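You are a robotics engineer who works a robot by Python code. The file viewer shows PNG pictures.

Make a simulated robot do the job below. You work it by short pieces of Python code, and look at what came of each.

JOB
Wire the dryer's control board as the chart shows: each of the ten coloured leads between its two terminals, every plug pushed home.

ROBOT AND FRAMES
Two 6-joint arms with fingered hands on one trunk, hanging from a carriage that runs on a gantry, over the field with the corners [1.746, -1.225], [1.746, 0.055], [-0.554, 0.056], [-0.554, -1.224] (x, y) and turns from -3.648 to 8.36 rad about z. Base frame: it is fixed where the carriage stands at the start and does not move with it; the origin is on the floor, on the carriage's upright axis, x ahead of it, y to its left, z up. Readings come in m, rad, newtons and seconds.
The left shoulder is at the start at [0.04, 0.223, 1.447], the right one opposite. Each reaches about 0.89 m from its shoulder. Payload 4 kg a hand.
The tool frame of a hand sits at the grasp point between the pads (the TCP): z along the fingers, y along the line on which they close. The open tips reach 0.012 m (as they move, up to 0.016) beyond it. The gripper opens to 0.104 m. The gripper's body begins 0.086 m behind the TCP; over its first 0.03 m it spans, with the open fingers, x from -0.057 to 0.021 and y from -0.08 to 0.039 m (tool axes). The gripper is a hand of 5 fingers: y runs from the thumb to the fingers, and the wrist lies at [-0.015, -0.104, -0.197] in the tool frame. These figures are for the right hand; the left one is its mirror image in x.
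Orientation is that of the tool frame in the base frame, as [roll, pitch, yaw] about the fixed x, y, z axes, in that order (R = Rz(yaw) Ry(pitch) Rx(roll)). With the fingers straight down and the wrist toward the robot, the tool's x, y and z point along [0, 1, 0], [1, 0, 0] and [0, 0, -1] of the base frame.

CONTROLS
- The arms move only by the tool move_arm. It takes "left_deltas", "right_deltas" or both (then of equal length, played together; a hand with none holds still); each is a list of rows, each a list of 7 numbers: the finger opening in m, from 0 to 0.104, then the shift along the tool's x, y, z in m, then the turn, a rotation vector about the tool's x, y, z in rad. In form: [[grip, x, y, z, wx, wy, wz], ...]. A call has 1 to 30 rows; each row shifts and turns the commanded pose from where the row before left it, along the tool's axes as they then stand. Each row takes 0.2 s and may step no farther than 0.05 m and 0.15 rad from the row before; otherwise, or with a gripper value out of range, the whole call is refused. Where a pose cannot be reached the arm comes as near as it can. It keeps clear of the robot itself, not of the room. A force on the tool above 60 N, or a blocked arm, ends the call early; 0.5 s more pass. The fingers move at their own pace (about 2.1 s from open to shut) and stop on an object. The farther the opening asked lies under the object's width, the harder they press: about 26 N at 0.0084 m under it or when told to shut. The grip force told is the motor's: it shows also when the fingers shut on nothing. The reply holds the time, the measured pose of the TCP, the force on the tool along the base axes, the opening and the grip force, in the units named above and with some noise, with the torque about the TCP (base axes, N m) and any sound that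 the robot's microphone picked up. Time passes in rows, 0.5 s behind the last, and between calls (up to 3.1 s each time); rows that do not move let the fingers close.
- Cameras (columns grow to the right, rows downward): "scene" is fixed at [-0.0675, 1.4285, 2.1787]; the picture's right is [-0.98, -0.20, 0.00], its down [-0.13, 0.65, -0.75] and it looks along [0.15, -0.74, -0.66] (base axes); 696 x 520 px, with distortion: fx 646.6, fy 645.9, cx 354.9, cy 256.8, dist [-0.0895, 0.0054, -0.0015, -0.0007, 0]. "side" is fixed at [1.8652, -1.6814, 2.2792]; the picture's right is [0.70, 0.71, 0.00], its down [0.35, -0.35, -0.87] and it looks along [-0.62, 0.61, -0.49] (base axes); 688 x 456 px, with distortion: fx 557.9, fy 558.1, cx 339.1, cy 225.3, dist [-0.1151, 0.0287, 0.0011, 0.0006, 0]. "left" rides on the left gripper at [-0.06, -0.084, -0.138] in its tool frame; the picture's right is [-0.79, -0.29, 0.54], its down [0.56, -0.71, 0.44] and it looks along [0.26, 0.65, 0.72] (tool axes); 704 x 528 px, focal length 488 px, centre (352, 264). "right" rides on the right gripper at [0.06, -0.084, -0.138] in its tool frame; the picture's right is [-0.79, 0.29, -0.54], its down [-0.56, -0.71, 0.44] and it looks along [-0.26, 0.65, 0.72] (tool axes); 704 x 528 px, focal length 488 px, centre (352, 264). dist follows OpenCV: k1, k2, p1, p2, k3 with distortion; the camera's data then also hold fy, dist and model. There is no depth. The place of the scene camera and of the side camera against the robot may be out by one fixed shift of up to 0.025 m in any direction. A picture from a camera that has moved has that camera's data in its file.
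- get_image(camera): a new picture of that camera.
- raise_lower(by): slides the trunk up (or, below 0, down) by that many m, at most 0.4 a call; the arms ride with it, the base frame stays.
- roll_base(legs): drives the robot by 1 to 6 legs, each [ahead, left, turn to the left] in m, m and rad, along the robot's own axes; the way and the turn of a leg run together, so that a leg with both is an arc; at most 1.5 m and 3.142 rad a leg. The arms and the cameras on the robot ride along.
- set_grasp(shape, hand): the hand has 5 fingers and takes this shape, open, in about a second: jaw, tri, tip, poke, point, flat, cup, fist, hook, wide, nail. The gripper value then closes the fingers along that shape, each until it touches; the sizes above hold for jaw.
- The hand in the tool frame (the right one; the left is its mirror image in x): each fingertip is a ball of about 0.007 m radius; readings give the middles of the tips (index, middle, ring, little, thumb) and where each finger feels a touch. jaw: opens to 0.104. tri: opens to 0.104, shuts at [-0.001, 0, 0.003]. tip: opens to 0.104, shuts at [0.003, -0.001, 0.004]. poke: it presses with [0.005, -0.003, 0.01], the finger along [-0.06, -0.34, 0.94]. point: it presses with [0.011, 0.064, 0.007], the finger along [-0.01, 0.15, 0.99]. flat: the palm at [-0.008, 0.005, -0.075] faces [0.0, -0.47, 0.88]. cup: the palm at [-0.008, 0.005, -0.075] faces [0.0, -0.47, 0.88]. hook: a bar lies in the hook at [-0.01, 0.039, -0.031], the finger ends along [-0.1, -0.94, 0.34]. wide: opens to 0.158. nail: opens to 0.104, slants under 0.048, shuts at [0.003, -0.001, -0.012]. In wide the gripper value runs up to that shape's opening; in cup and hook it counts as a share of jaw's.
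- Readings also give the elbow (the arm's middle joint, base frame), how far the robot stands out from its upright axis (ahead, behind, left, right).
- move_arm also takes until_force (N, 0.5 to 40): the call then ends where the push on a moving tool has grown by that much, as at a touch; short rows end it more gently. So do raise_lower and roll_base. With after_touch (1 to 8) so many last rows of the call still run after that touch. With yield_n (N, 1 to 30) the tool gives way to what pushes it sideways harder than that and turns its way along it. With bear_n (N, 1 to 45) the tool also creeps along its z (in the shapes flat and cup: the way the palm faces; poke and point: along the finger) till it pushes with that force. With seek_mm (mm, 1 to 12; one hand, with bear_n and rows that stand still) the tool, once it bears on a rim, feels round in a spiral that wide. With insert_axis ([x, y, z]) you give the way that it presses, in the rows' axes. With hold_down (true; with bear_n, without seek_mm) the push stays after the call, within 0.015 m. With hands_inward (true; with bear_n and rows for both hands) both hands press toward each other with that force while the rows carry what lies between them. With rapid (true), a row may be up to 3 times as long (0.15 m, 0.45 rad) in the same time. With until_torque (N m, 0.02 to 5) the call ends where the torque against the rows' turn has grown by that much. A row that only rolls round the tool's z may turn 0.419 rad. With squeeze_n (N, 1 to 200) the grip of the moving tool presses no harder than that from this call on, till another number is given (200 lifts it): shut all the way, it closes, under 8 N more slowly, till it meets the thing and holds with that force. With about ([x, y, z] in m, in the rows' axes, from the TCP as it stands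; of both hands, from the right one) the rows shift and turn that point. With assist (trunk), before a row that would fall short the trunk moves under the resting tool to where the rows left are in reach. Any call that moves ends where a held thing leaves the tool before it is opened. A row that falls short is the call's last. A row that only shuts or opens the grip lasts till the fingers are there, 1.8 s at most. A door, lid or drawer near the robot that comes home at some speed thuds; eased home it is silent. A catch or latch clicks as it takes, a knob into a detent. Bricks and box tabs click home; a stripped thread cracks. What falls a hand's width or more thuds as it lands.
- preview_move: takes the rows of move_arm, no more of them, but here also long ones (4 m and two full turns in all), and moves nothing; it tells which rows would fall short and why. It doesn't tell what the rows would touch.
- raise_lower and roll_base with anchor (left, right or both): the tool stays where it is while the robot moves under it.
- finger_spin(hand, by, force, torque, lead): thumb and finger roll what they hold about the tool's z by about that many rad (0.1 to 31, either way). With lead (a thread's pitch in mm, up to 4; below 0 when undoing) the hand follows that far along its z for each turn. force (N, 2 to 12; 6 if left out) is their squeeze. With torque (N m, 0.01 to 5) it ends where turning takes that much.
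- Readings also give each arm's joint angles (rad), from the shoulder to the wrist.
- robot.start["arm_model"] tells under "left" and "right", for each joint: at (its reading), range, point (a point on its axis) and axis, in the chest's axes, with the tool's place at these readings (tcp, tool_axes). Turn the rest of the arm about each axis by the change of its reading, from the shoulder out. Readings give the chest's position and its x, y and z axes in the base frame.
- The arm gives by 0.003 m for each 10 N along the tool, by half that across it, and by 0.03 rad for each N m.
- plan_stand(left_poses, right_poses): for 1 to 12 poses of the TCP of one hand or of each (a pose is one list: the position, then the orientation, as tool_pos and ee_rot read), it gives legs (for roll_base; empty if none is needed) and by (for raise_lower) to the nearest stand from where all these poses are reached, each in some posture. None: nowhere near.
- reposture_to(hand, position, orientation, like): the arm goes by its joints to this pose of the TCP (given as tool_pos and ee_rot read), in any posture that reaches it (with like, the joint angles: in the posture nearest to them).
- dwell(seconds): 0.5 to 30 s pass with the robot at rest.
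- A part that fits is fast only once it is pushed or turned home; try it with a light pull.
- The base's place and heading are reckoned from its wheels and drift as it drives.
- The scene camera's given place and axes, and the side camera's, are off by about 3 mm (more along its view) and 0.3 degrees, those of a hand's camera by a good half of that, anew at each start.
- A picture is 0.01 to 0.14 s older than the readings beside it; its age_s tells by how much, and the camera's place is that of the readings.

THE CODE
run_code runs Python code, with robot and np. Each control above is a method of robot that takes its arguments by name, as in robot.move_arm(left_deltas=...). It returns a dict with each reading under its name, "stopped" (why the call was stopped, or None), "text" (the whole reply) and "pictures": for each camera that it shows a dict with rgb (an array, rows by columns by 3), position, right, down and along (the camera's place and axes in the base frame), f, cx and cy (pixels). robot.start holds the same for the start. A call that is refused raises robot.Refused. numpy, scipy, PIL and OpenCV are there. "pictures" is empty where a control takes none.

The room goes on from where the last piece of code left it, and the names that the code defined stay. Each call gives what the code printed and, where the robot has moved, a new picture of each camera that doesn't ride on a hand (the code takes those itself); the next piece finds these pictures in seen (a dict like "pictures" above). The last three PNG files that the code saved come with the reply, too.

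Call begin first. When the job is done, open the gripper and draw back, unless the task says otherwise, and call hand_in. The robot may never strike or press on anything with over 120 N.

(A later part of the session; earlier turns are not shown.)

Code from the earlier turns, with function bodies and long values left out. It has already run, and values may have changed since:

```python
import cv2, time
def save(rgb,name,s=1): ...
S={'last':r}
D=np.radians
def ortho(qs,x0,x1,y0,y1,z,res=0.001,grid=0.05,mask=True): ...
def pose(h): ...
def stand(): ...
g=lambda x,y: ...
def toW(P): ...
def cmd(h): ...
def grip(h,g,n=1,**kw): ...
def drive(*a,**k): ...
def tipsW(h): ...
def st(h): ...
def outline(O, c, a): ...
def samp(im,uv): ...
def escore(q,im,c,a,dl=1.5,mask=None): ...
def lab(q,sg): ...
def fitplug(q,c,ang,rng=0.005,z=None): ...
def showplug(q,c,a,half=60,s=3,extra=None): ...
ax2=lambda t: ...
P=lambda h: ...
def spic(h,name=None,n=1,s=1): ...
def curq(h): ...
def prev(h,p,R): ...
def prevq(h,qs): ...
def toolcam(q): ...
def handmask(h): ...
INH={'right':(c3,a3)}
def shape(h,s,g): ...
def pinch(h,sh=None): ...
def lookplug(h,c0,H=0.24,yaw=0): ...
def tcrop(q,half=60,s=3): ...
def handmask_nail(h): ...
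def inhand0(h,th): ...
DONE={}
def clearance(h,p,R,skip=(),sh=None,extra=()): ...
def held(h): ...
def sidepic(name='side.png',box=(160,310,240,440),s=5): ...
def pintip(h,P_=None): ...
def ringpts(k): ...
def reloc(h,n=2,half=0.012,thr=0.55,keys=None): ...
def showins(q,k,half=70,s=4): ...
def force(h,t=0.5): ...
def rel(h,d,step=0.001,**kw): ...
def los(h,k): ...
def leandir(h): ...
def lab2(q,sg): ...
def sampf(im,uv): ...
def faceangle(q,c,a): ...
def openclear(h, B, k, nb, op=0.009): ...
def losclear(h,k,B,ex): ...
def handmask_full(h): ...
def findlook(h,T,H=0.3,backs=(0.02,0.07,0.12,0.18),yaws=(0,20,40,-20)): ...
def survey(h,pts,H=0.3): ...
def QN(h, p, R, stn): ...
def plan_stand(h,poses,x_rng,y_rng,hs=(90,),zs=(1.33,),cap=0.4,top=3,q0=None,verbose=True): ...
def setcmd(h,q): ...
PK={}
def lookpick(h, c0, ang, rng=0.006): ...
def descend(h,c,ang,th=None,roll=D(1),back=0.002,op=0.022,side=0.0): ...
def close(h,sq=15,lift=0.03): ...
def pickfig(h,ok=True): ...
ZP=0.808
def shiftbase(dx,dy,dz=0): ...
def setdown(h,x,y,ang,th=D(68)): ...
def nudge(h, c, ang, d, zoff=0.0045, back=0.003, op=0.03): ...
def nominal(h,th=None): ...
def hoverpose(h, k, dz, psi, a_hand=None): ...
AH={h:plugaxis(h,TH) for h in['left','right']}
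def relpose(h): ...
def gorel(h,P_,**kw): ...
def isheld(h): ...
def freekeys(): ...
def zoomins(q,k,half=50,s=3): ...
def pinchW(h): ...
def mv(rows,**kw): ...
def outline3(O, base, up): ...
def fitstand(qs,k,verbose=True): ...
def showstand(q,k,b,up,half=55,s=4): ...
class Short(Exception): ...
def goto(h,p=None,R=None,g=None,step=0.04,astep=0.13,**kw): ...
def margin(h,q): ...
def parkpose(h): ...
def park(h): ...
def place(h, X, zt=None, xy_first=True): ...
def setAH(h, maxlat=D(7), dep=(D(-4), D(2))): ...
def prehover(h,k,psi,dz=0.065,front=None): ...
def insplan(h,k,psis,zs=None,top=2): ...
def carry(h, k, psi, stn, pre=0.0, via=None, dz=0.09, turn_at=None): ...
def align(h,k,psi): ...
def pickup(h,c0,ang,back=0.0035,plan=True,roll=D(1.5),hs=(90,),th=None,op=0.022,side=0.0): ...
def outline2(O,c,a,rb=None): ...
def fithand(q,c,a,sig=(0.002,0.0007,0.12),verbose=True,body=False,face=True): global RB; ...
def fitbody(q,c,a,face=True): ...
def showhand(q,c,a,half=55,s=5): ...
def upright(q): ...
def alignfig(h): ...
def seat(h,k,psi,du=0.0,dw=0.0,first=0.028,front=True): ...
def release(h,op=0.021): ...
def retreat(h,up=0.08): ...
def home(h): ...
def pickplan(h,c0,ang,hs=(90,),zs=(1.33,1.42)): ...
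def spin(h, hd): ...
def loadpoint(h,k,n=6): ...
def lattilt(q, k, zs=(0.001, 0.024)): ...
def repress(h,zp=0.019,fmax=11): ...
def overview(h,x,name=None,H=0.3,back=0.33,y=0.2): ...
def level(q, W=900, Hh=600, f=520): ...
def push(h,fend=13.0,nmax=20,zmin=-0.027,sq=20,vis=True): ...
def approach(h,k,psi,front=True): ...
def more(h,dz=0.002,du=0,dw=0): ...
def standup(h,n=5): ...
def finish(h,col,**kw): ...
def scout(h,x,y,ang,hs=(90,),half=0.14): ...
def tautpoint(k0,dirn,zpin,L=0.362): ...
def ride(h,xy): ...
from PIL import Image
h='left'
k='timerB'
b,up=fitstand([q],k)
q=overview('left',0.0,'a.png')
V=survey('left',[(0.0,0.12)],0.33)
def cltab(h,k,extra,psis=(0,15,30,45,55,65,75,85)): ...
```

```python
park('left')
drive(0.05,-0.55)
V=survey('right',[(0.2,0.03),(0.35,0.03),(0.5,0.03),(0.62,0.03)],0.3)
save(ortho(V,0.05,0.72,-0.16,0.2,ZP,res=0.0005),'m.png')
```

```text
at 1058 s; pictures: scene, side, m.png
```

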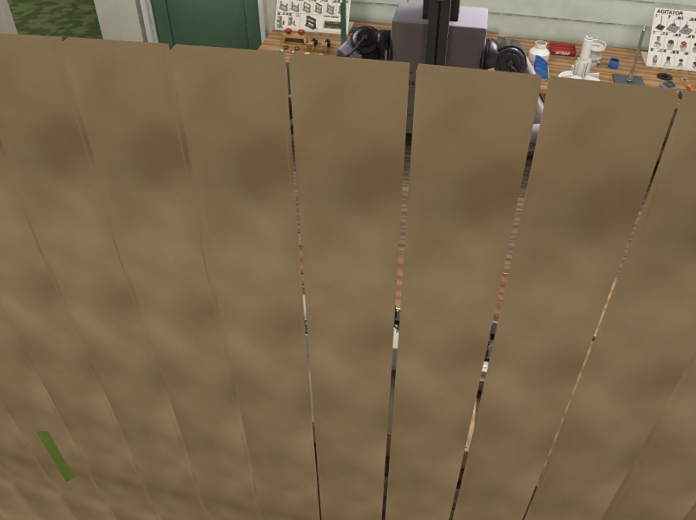

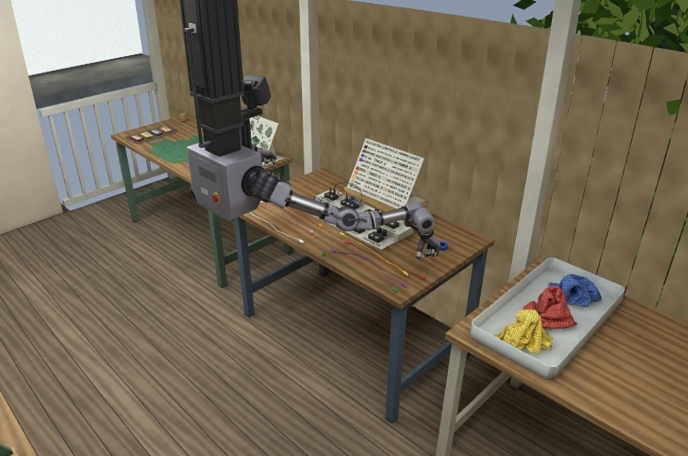

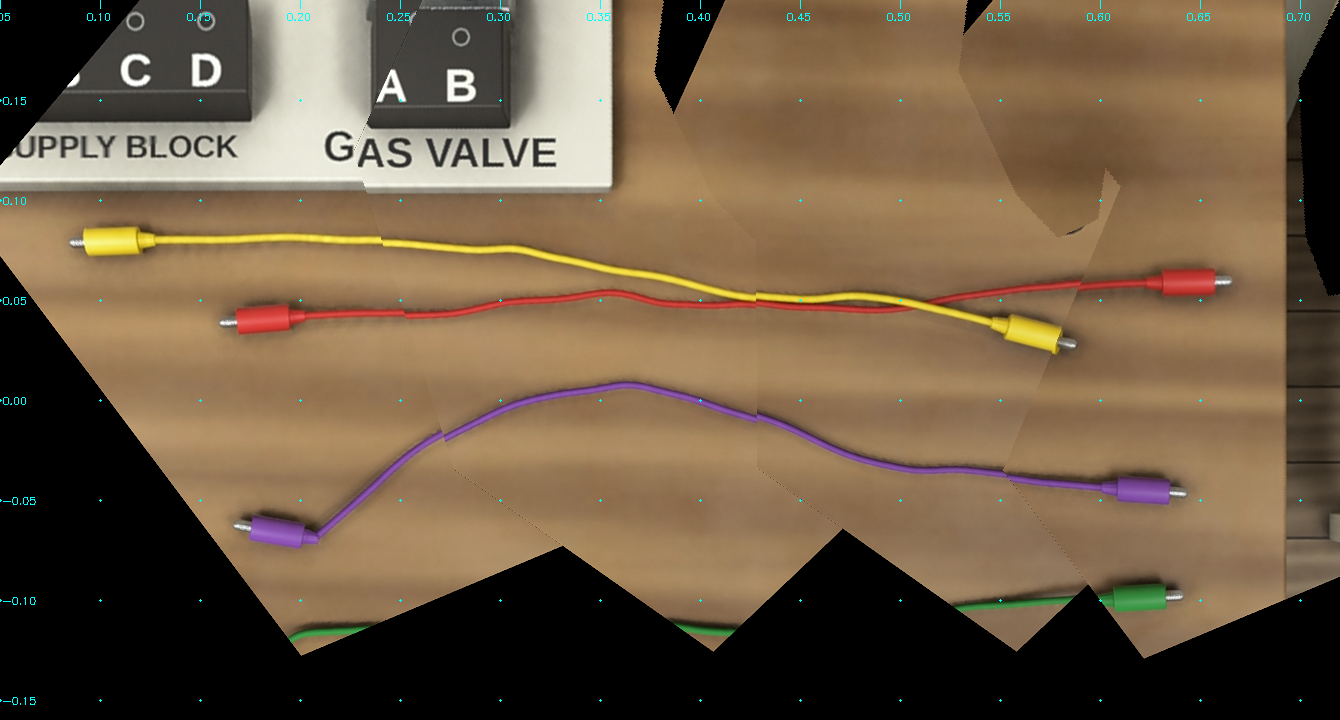

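```python
park('right')
pickup('left',(-0.038,0.060),D(-3))
```

```text
  stand [ 0.27 -0.54  1.57  1.33] margin 0.4 q [ 0.38  0.23  0.    1.16  0.61 -0.95  0.15]
  stand [ 0.34 -0.54  1.57  1.33] margin 0.53 q [ 0.45  0.36  0.    1.01  0.8  -0.94  0.01]
plug [-0.039   0.0616  0.808 ] -4.7 7.1
STOPPED: stopped in row 8 (left hand): the force on the tool changed by as much as was asked; the commanded pose now lies on the row's line, as far along as the tool got
  F [1.2, 0.4, 0.7] w 0.0226 gf 0.1 tips [-0.0072, 0.017, -0.0123] [-0.0015, -0.0191, -0.0122] [('left_touch', [None, None, None, None, [0.0041, -0.0123, -0.0059]])]
  tips z 0.8079 0.8075
  F [0.3, 1.4, 1.9] w 0.0086 gf 15.6 tips [-0.0071, 0.008, -0.0126] [0.0001, -0.0133, -0.0138] [('left_touch', [[-0.0048, 0.0036, -0.0109], None, None, None, [-0.0011, -0.0076, -0.0094]])]
  F [0.8, -0.4, 0.4] w 0.0077 gf 6.9 tips [-0.0071, 0.008, -0.0126] [-0.0001, -0.0143, -0.0128] [('left_touch', [[-0.0036, 0.0038, -0.0117], None, None, None, [-0.0013, -0.0085, -0.012]])]
  inhand ang [-1.7 -4.3] score 2.99 face 1.3 rb 6.29 c [ -3.7  -4.4 -10.1] a [-0.843 -0.311  0.439]
at 1080 s; pictures: scene, side, m.png
```

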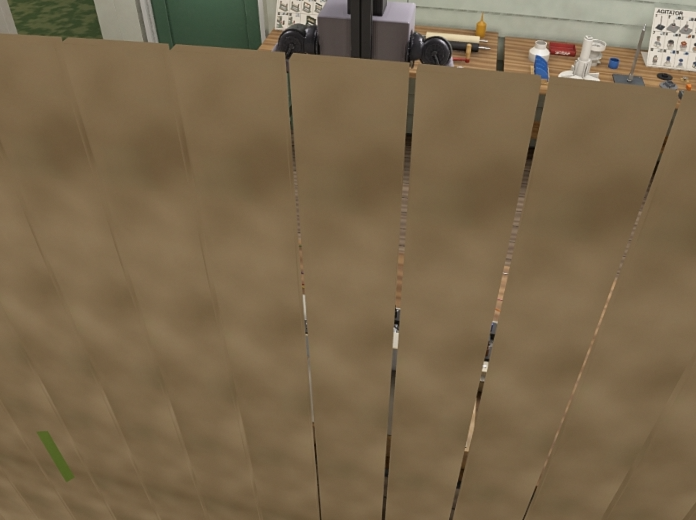

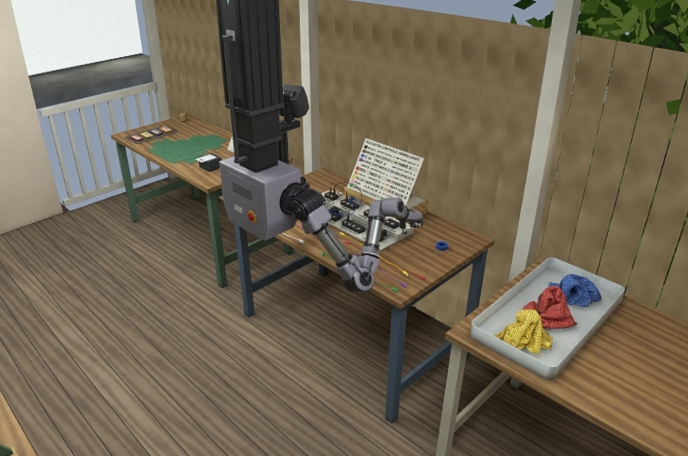

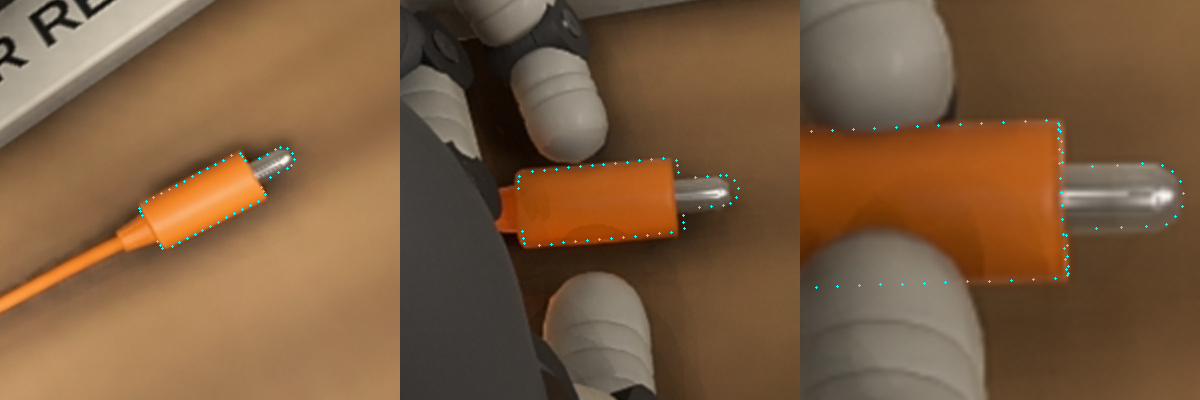

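```python
h='left';k='fuseA'
print(pintip(h))
ride(h,(0.15,0.035));ride(h,(0.44,0.04))
print(pintip(h),stand(),held(h))
o=insplan(h,k,[65,70,55])
sidepic('a.png',(270,450,160,300),5) if False else None
a=robot.get_image(camera='side')['pictures']['side']['rgb'];save(cv2.resize(np.ascontiguousarray(a[170:330,240:500]),None,fx=4,fy=4,interpolation=cv2.INTER_CUBIC),'a.png')
```

```text
[-0.0175  0.0528  0.9147]
[0.4399 0.041  0.9149] [ 0.7307 -0.5551  1.5739  1.3314] 0.0219
  psi -65 stand [ 0.58 -0.35  1.57  1.33] margin 0.35 q [ 0.19  0.21  0.    1.44  0.92 -0.4  -1.8 ]
  psi -65 stand [ 0.64 -0.35  1.57  1.33] margin 0.35 q [ 0.22  0.36  0.    1.37  1.2  -0.4  -1.95]
at 1086 s; pictures: scene, side, a.png
```

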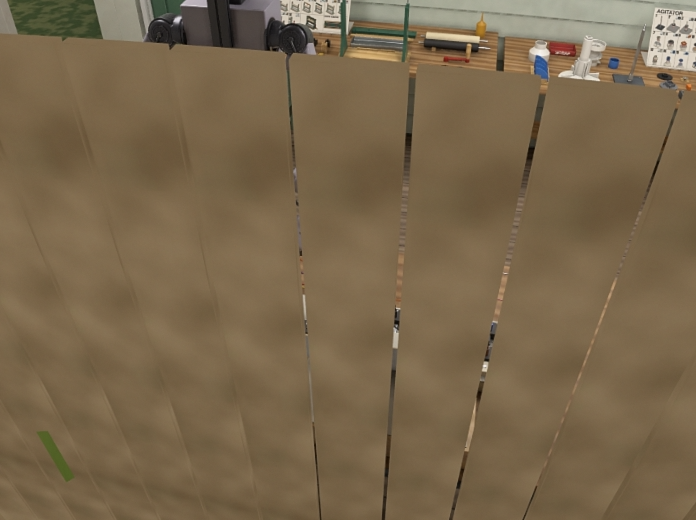

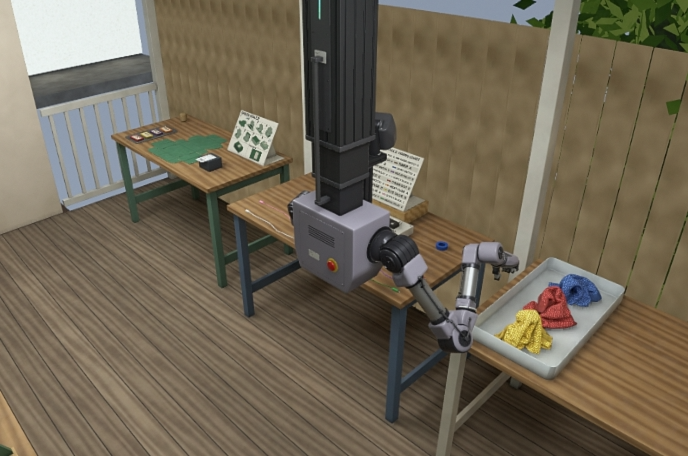

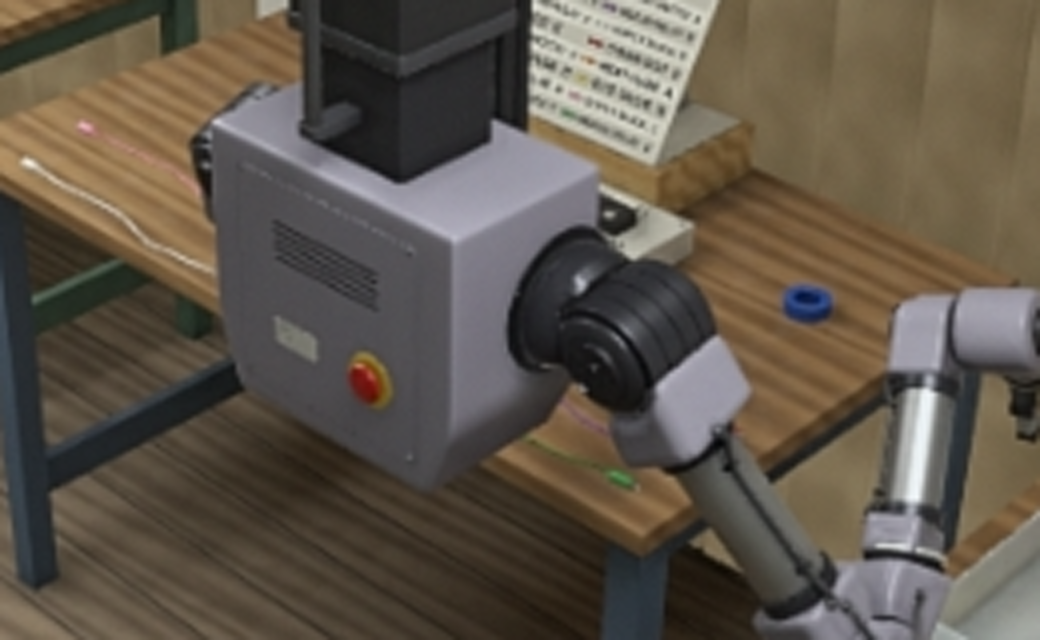

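```python
print(pose('right')[0],S['last']['right_elbow'],stand())
carry(h,k,o[2],o[3],turn_at=(0.33,0.1))
approach(h,k,o[2])
```

```text
[ 1.0885 -0.0544  1.0908] [1.1467, -0.4372, 1.0569] [ 0.7311 -0.555   1.574   1.3314]
  turned at [0.3277 0.0959 0.978 ] [-0.021  0.281  0.     1.937  0.536 -0.581 -1.293]
register ['fuseA', 'fuseB'] corr mm/mrad [ 0.6 -0.8 -0.1 -0.1] maxres 0.02
  reloc vs cmd mm [-0.4 -0.3  1.3] [-2. -2.  4.]
  inhand ang [-2.2  1.1] score 3.21 face 3.1 rb 6.18 c [-3.8 -4.2 -9.7] a [-0.865 -0.296  0.405]
  lean in hand lat,depth [-1.3  4.9]
  clearance [(1, 'thumb', 'fuse'), (6, 'tips', 'fuse'), (12, 'index', 'fuse'), (18, 'cam', 'gas')]
register ['fuseA', 'fuseB'] corr mm/mrad [-1.6  1.7 -0.4  0. ] maxres 0.02
  reloc vs cmd mm [ 1.5 -0.4  0.2] [ 5.  3. -4.]
register ['fuseB'] corr mm/mrad [ 1.3 -0.1  0.1  0. ] maxres 0.0
  reloc vs cmd mm [ 0.  -0.5  0. ] [-4.  1.  4.]
  inhand ang [-0.2  0.1] score 3.31 face 3.2 rb 6.21 c [-3.7 -4.1 -9.6] a [-0.867 -0.294  0.402]
  seat force u,w,z [0.2 0.  1.7] F0 [0.26 0.13 0.29] tilt u,w deg [-6.6 -1. ] slip -0.7 tip [-0.6  1.  -3.6]
at 1110 s; pictures: scene, side, m.png
```

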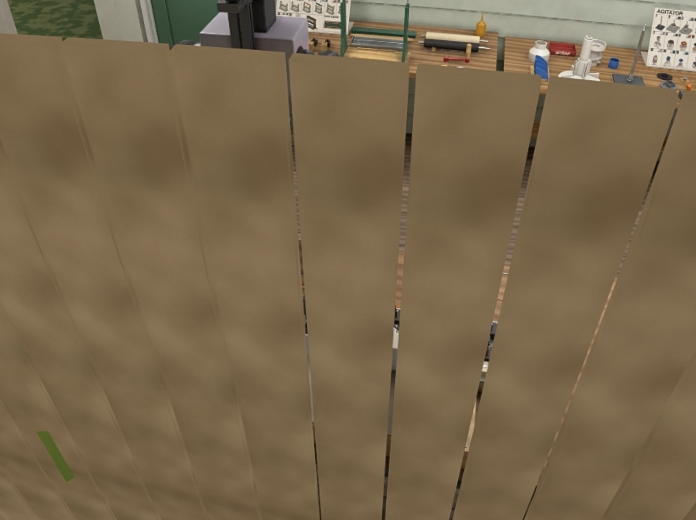

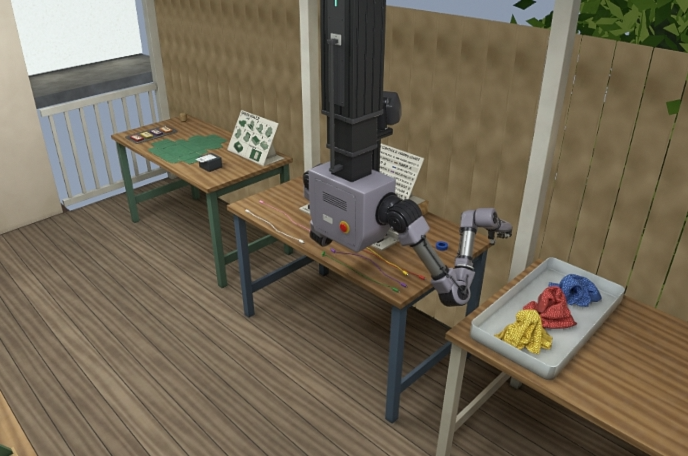

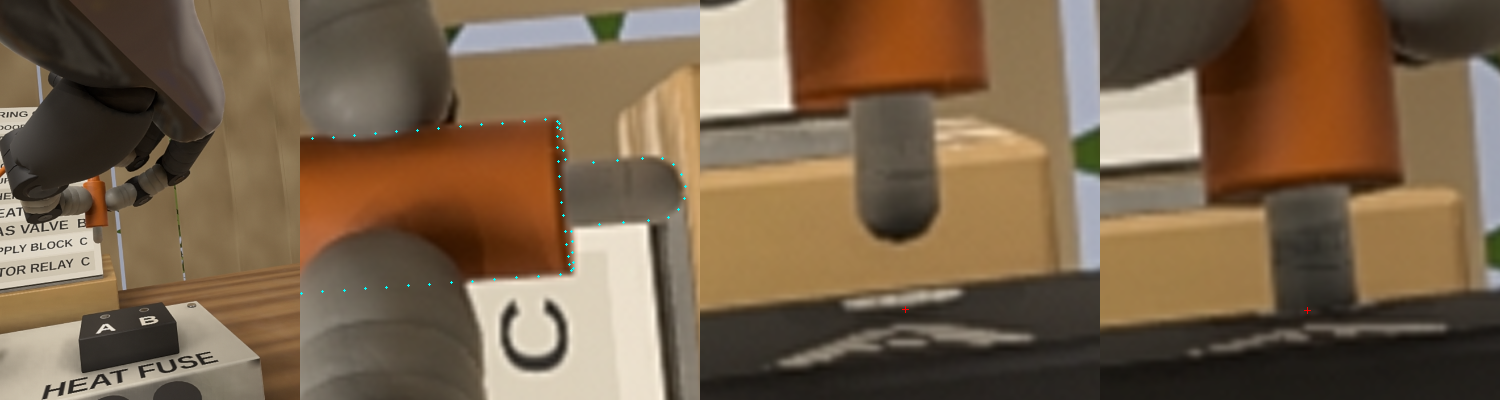

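```python
finish(h,'orange')
```

```text
standup t(-8,-2) F(0.2,0.5,2.3) | t(-7,-2) F(0.9,0.1,2.5) | t(-3,-1) F(2.0,-0.0,2.4) | t(-2,-0) F(1.1,1.4,3.3) | t(-1,-0) F(1.3,1.1,3.5)
d3.1 F(2,1,4.6) t(-1,-1) | d2.9 F(2,2,6.2) t(-0,-2) | d4.9 F(2,2,6.5) t(-0,-1) | d5.2 F(1,1,7.9) t(4,-0) | d5.0 F(0,1,9.2) t(3,-1) | d6.1 F(1,1,10.5) t(1,-1) | d8.9 F(1,2,8.4) t(2,-1) | d9.0 F(0,2,8.9) t(0,-1) | d9.2 F(1,1,11.1) t(0,-2) | d9.5 F(-0,1,13.2) t(0,-2)
  side lean -1.1
at 1136 s; pictures: scene, side, m.png
```

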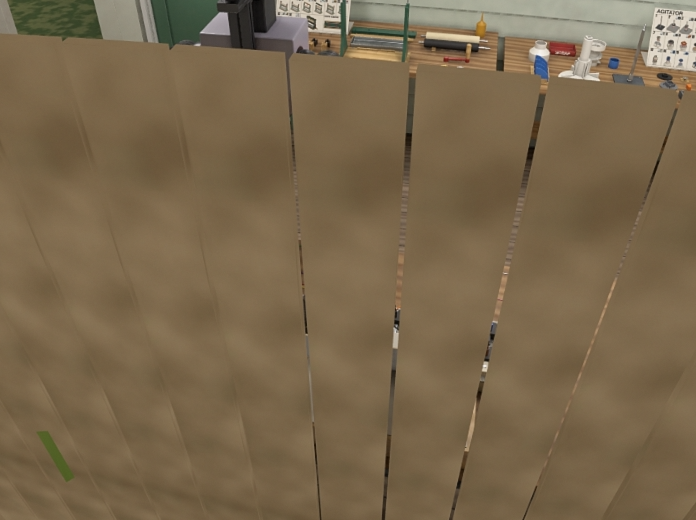

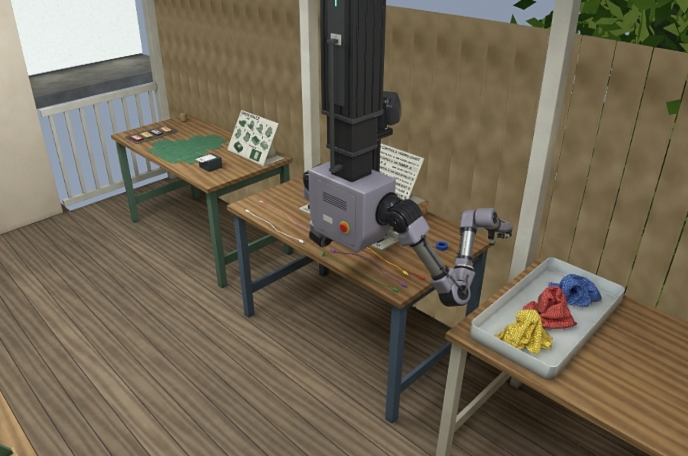

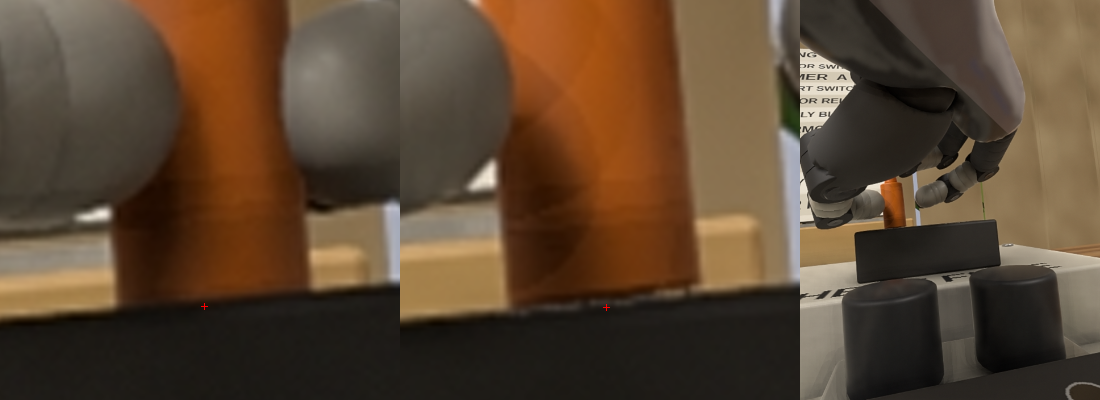

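```python
def after(h,k):
    retreat(h);q=PK['qret'];b,up=fitstand([q],k)
    z=np.ascontiguousarray(np.rot90(showstand(q,k,b,up),-1 if h=='left' else 1))
    save(np.hstack([cv2.resize(upright(q),(396,528),interpolation=cv2.INTER_AREA),cv2.resize(z,(528,528))]),'a.png');home(h)
after(h,k)
drive(0.45,-0.6)
V=survey('left',[(0.25,0.1),(0.12,0.1),(0.0,0.06)],0.33)
save(ortho(V,-0.15,0.45,-0.1,0.33,ZP,res=0.0006),'m.png')
```

```text
fuseA base mm [ 0.3 -0.   0.4] lean x,y deg [-1.   0.4] 3.3
at 1159 s; pictures: scene, side, a.png, m.png
```

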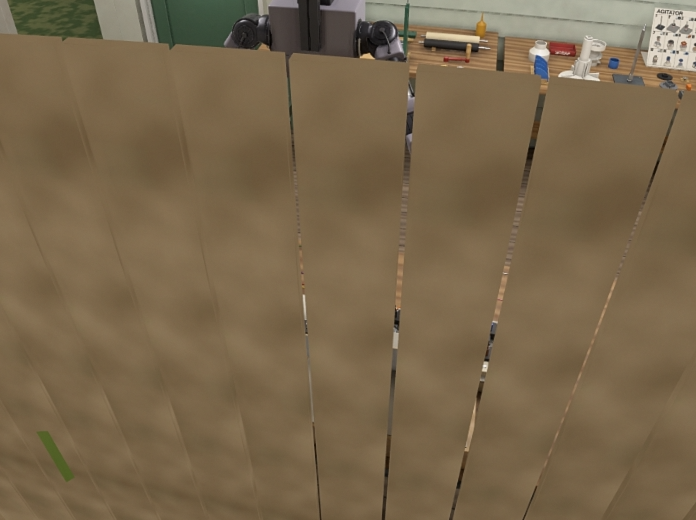

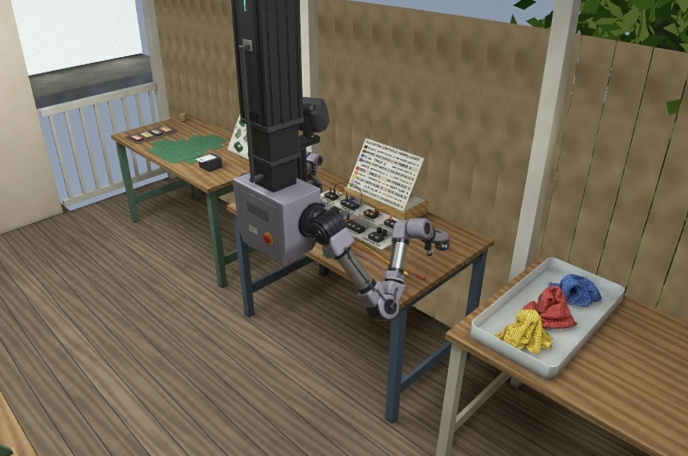

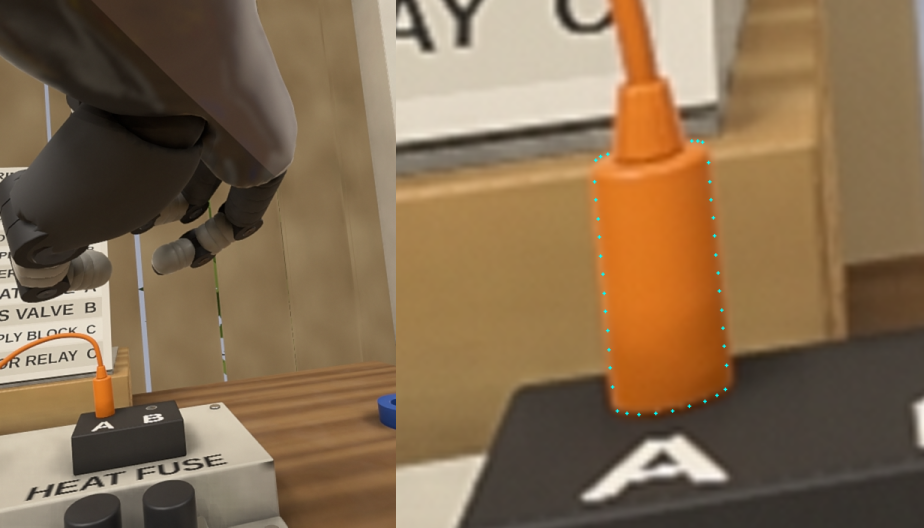

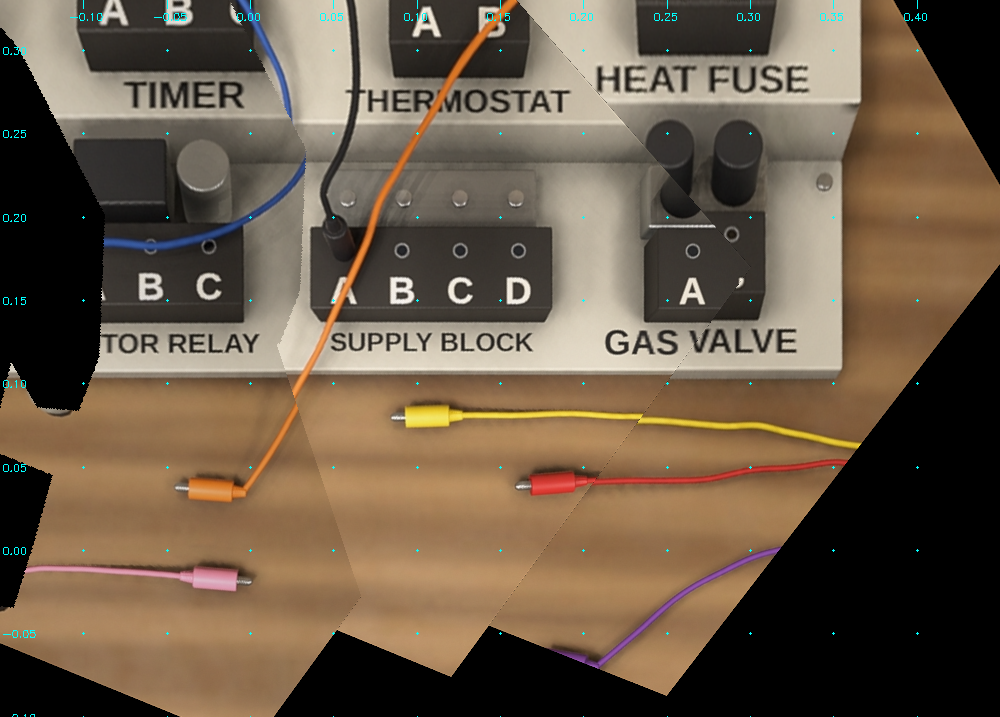

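```python
park('left')
pickup('left',(0.566,0.033),D(-15),op=0.020,th=D(64),side=-0.001)
```

```text
stand [ 0.88 -0.57  1.57  1.33] margin 0.43 q [ 0.48  0.27  0.    1.03  0.78 -1.04 -0.14]
  stand [ 0.95 -0.57  1.57  1.33] margin 0.46 q [ 0.59  0.38  0.    0.8   0.94 -1.03 -0.32]
plug [0.5668 0.0341 0.808 ] -13.4 7.4
STOPPED: stopped in row 10 (left hand): the force on the tool changed by as much as was asked; the commanded pose now lies on the row's line, as far along as the tool got
  F [-0.5, -0.1, 2.6] w 0.0197 gf 0.0 tips [-0.0067, 0.0159, -0.0115] [-0.0017, -0.0175, -0.0135] []
  tips z 0.8077 0.8092
  F [-0.1, 0.3, 3.0] w 0.0075 gf 14.8 tips [-0.0071, 0.0093, -0.0129] [-0.0002, -0.0117, -0.0129] [('left_touch', [[-0.0054, 0.0048, -0.0104], None, None, None, [-0.0008, -0.007, -0.01]])]
  F [0.6, 0.2, -1.2] w 0.0066 gf 15.2 tips [-0.0067, 0.0086, -0.0121] [0.0018, -0.0124, -0.0132] [('left_touch', [[-0.0041, 0.0042, -0.0101], None, None, None, [-0.0009, -0.0072, -0.0113]])]
  inhand ang [-2.1 -5.8] score 2.97 face 3.5 rb 6.28 c [-5.7 -4.  -8.5] a [-0.852 -0.338  0.399]
at 1180 s; pictures: scene, side, m.png
```

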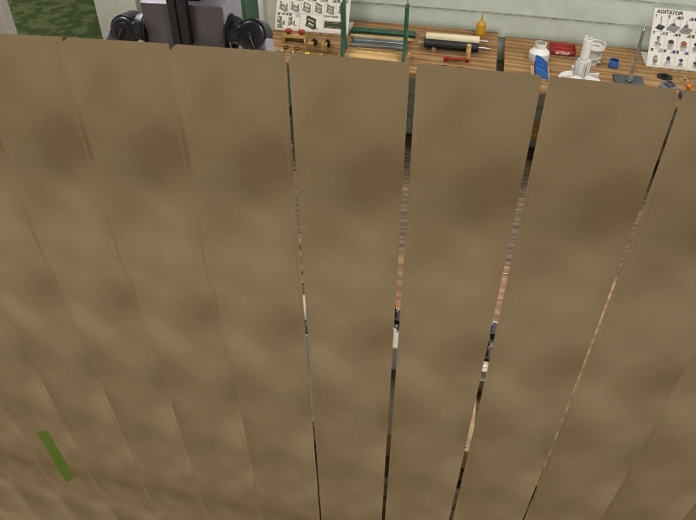

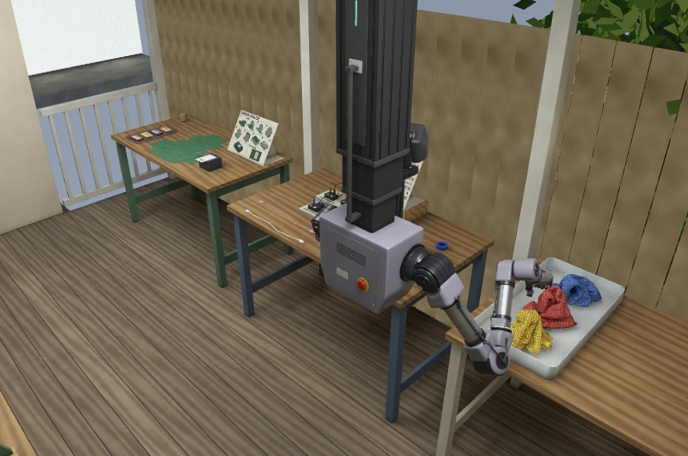

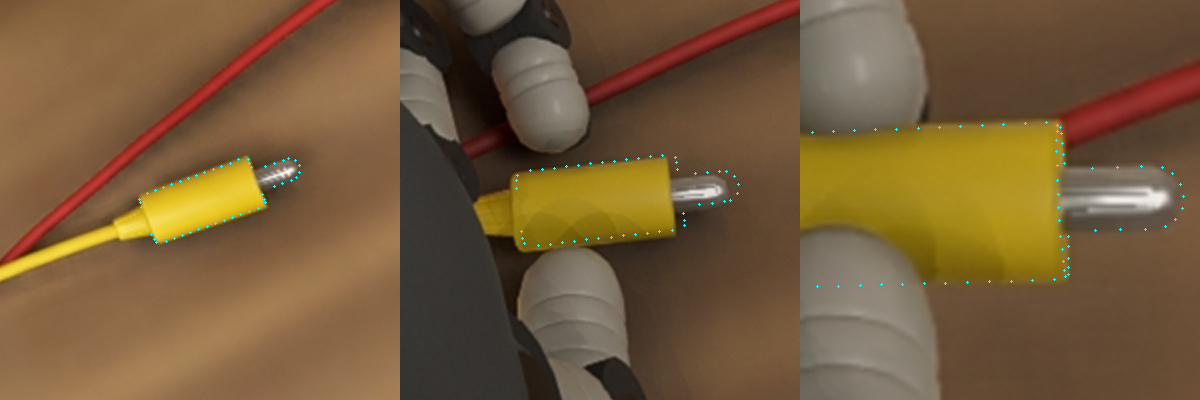

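```python
h='left';k='fuseB'
print(pintip(h))
ride(h,(0.60,0.11));ride(h,(0.84,0.115));ride(h,(0.88,0.19))
print(pintip(h),stand(),held(h),pose('right')[0])
a=robot.get_image(camera='side')['pictures']['side']['rgb'];save(cv2.resize(np.ascontiguousarray(a[170:330,280:540]),None,fx=4,fy=4,interpolation=cv2.INTER_CUBIC),'a.png')
o=insplan(h,k,[65,70,55])
```

```text
[0.5868 0.0253 0.9165]
[0.8816 0.189  0.9158] [ 1.169  -0.3999  1.5833  1.3311] 0.020999999999999998 [1.5206 0.1046 1.091 ]
  psi -65 stand [ 0.62 -0.35  1.57  1.33] margin 0.35 q [ 0.19  0.21  0.    1.45  0.91 -0.4  -1.79]
  psi -65 stand [ 0.62 -0.41  1.57  1.33] margin 0.35 q [ 0.4   0.19  0.    1.18  1.06 -0.4  -1.98]
at 1187 s; pictures: scene, side, a.png
```

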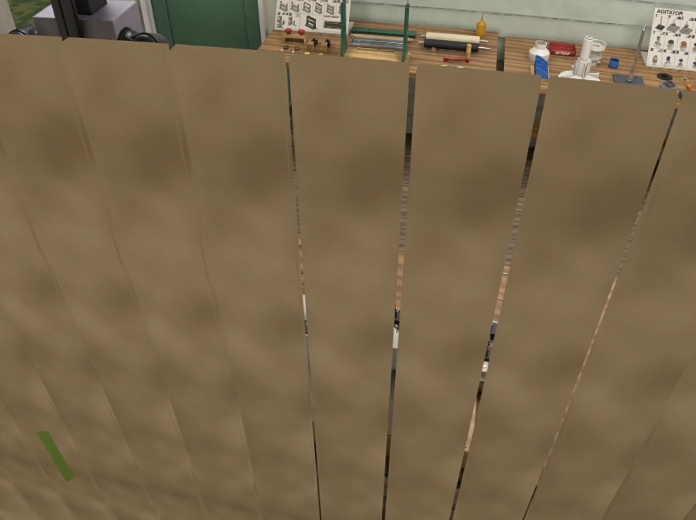

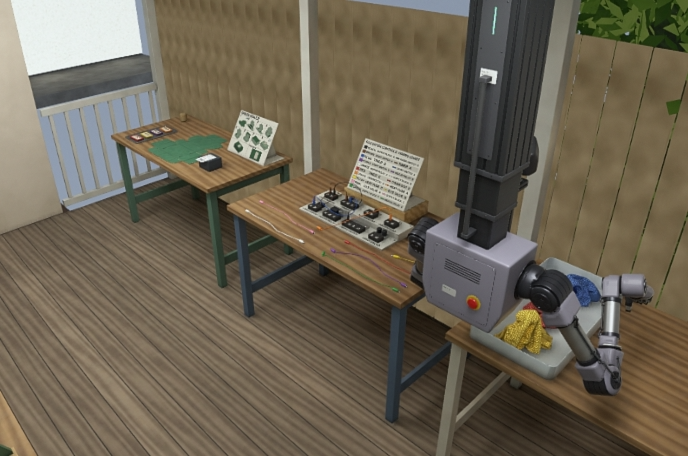

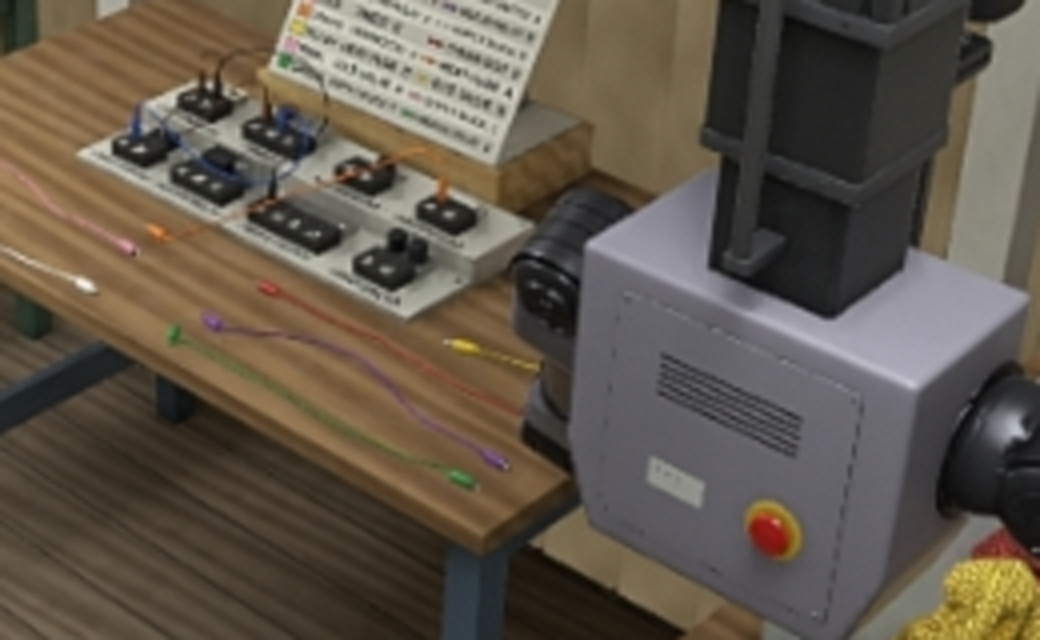

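```python
carry(h,k,o[2],o[3],turn_at=(0.6,0.2))
align(h,k,o[2]);save(upright(PK['qa']),'a.png')
```

```text
turned at [0.5842 0.1958 0.9804] [-0.016  0.29   0.     1.937  0.541 -0.581 -1.292]
register ['fuseB'] corr mm/mrad [-1.1  1.4  0.7 -0. ] maxres 0.01
  reloc vs cmd mm [ 0.6 -1.7 -3.1] [-1. -3.  4.]
  inhand ang [-0.1 -0.6] score 2.79 face 3.9 rb 6.05 c [-5.5 -3.7 -8.2] a [-0.849 -0.348  0.397]
  lean in hand lat,depth [-4.   6.5]
at 1200 s; pictures: scene, side, a.png
```

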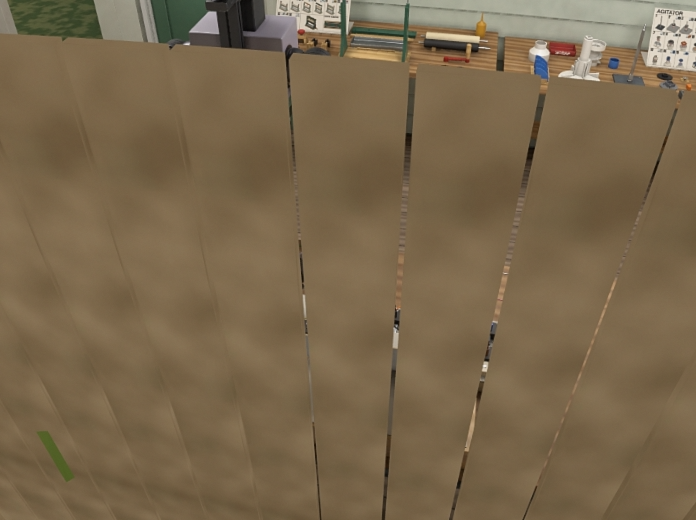

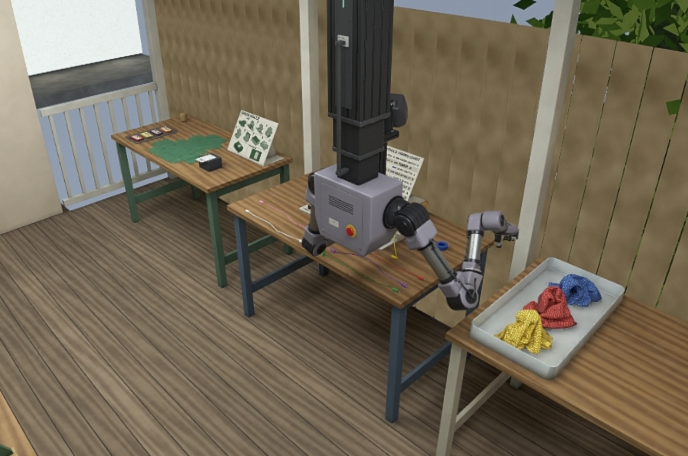

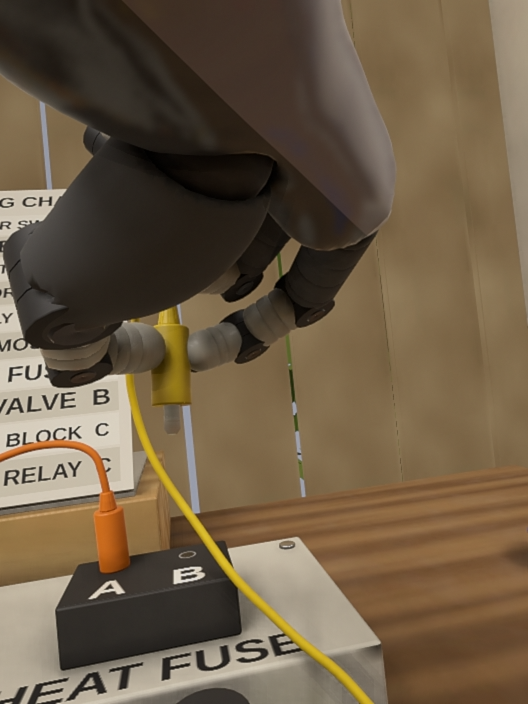

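```python
def stepin(h,k,psi):
    ps=D(psi)
    goto(h,*prehover(h,k,ps,0.03),step=0.012,until_force=4);q1=spic(h)
    r=goto(h,*hoverpose(h,k,0.028,ps),step=0.008,until_force=3);print(r['stopped'],force(h))
    q2=reloc(h,keys=freekeys())
    save(np.hstack([upright(q1),upright(q2)]),'m.png')
def seat2(h,k,psi,**kw):
    F=seat(h,k,psi,first=0,**kw)
    a=np.array(Image.open('m.png'));save(np.hstack([cv2.resize(upright(PK['seat'][2]),(300,400)),a]),'m.png')
stepin(h,k,o[2])
```

```text
None [-0.69  0.23  0.1 ]
register ['fuseB'] corr mm/mrad [ 2.  -0.7 -0.4  0. ] maxres 0.01
  reloc vs cmd mm [-1.  -0.8  2.5] [-3.  3. -4.]
at 1207 s; pictures: scene, side, m.png
```

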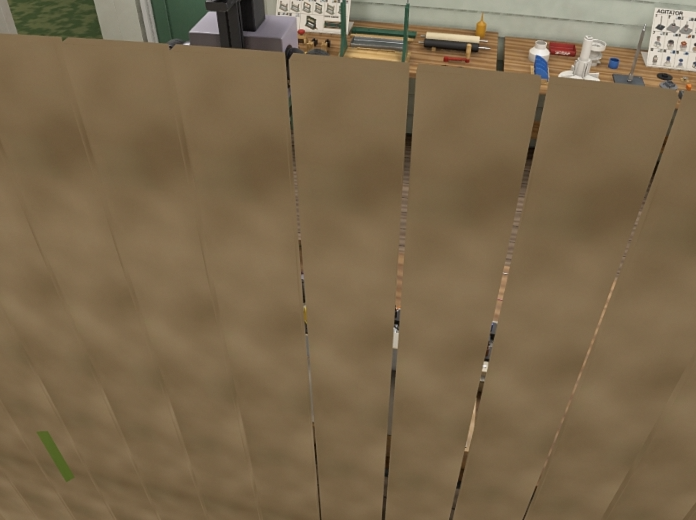

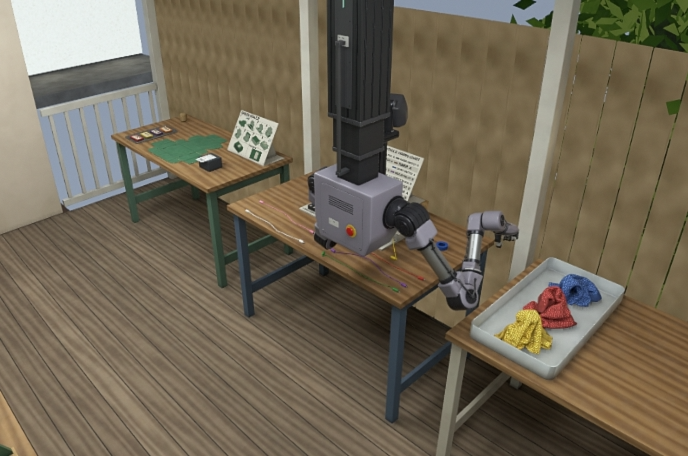

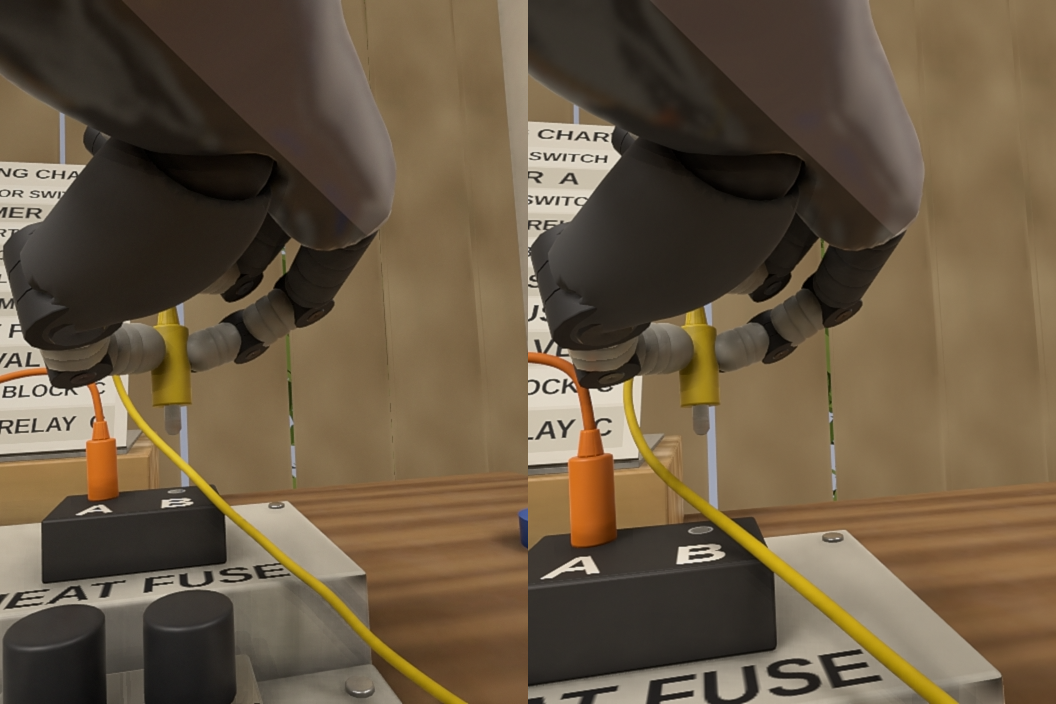

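```python
u,w=los(h,k);print(u,w)
B=hoverpose(h,k,0.028,D(o[2]));goto(h,B[0]-0.016*u-0.003*w,B[1],step=0.006,until_force=3);q1=spic(h)
B=hoverpose(h,k,0.005,D(o[2]));r=goto(h,B[0]-0.016*u-0.003*w,B[1],step=0.004,until_force=2.5);q2=spic(h);print(r['stopped'],force(h))
save(np.hstack([zoomins(q1,k,120,2),zoomins(q2,k,120,2)]),'m.png')
```

```text
[-0.0115  0.9999  0.    ] [-0.9999 -0.0115  0.    ]
None [-0.2  -0.01  0.19]
at 1211 s; pictures: scene, side, m.png
```

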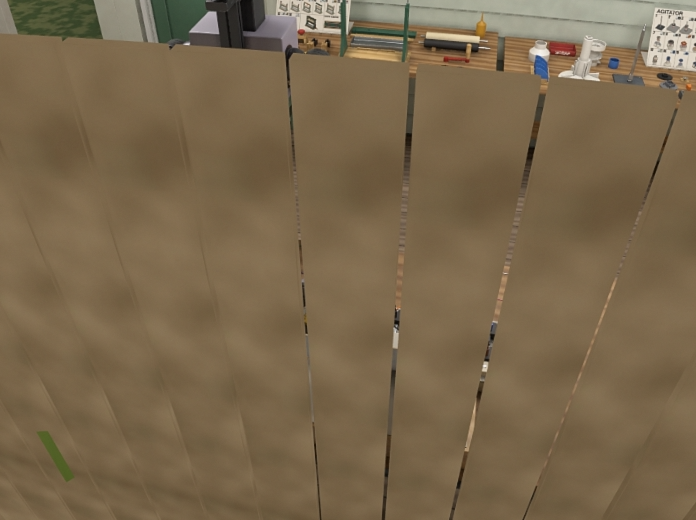

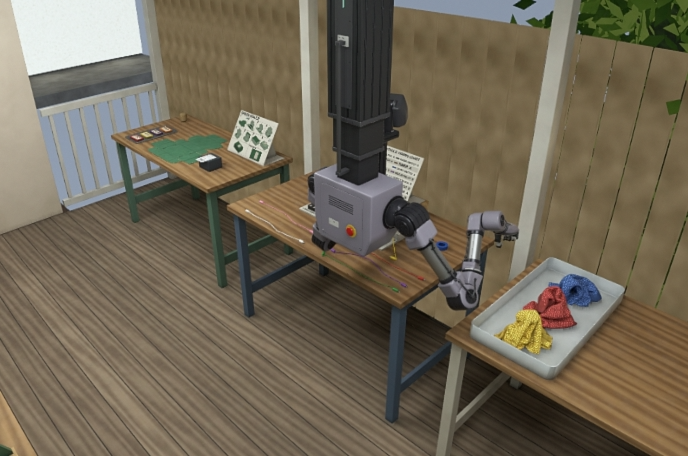

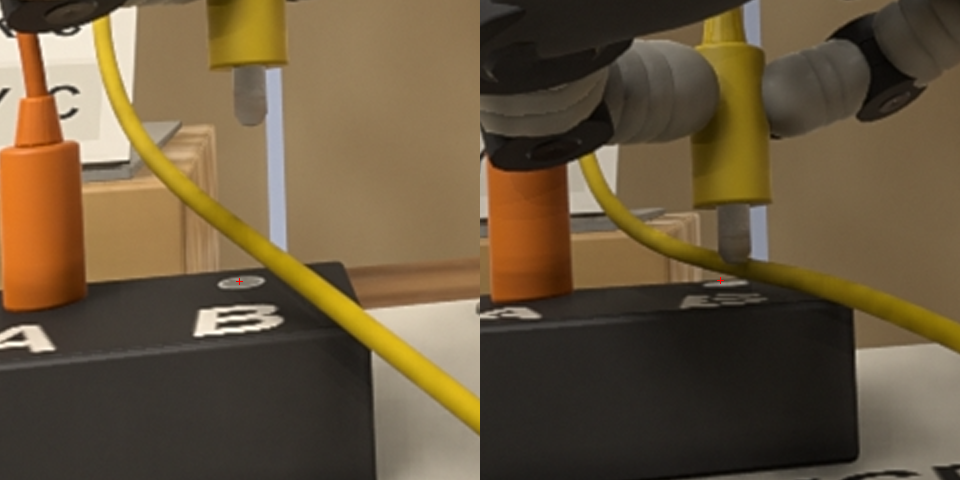

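```python
def hov(h,k,psi,dx,dy,dz,step=0.006,uf=2.5):
    B=hoverpose(h,k,dz,D(psi));r=goto(h,B[0]+[dx,dy,0],B[1],step=step,until_force=uf)
    if r['stopped']: print(force(h));raise Short('touch')
    return spic(h)
def clr(h,k,psi,dx,dy,dz):
    B=hoverpose(h,k,dz,D(psi));cl=clearance(h,B[0]+[dx,dy,0],B[1]);return sorted([(v[0],n,v[1]) for n,v in cl.items()])[:2]
for d in [(0.045,0.0,0.02),(0.045,0.05,0.02),(0.045,0.05,0.0),(0.03,0.03,0.004),(0.015,0.01,0.008)]: print(d,clr(h,k,o[2],*d))
hov(h,k,o[2],0,-0.016,0.02)
q1=hov(h,k,o[2],0.045,0.0,0.02);q2=hov(h,k,o[2],0.045,0.05,0.02);q3=hov(h,k,o[2],0.045,0.05,0.0)
save(np.hstack([upright(x)[250:] for x in (q1,q2,q3)]),'m.png')
```

```text
(0.045, 0.0, 0.02) [(33, 'thumb', 'fuse'), (42, 'tips', 'fuse')]
(0.045, 0.05, 0.02) [(35, 'thumb', 'fuse'), (49, 'cam', 'gas')]
(0.045, 0.05, 0.0) [(15, 'thumb', 'fuse'), (31, 'cam', 'gas')]
(0.03, 0.03, 0.004) [(17, 'thumb', 'fuse'), (25, 'tips', 'fuse')]
(0.015, 0.01, 0.008) [(11, 'thumb', 'plug_fuseA'), (26, 'tips', 'plug_fuseA')]
at 1221 s; pictures: scene, side, m.png
```

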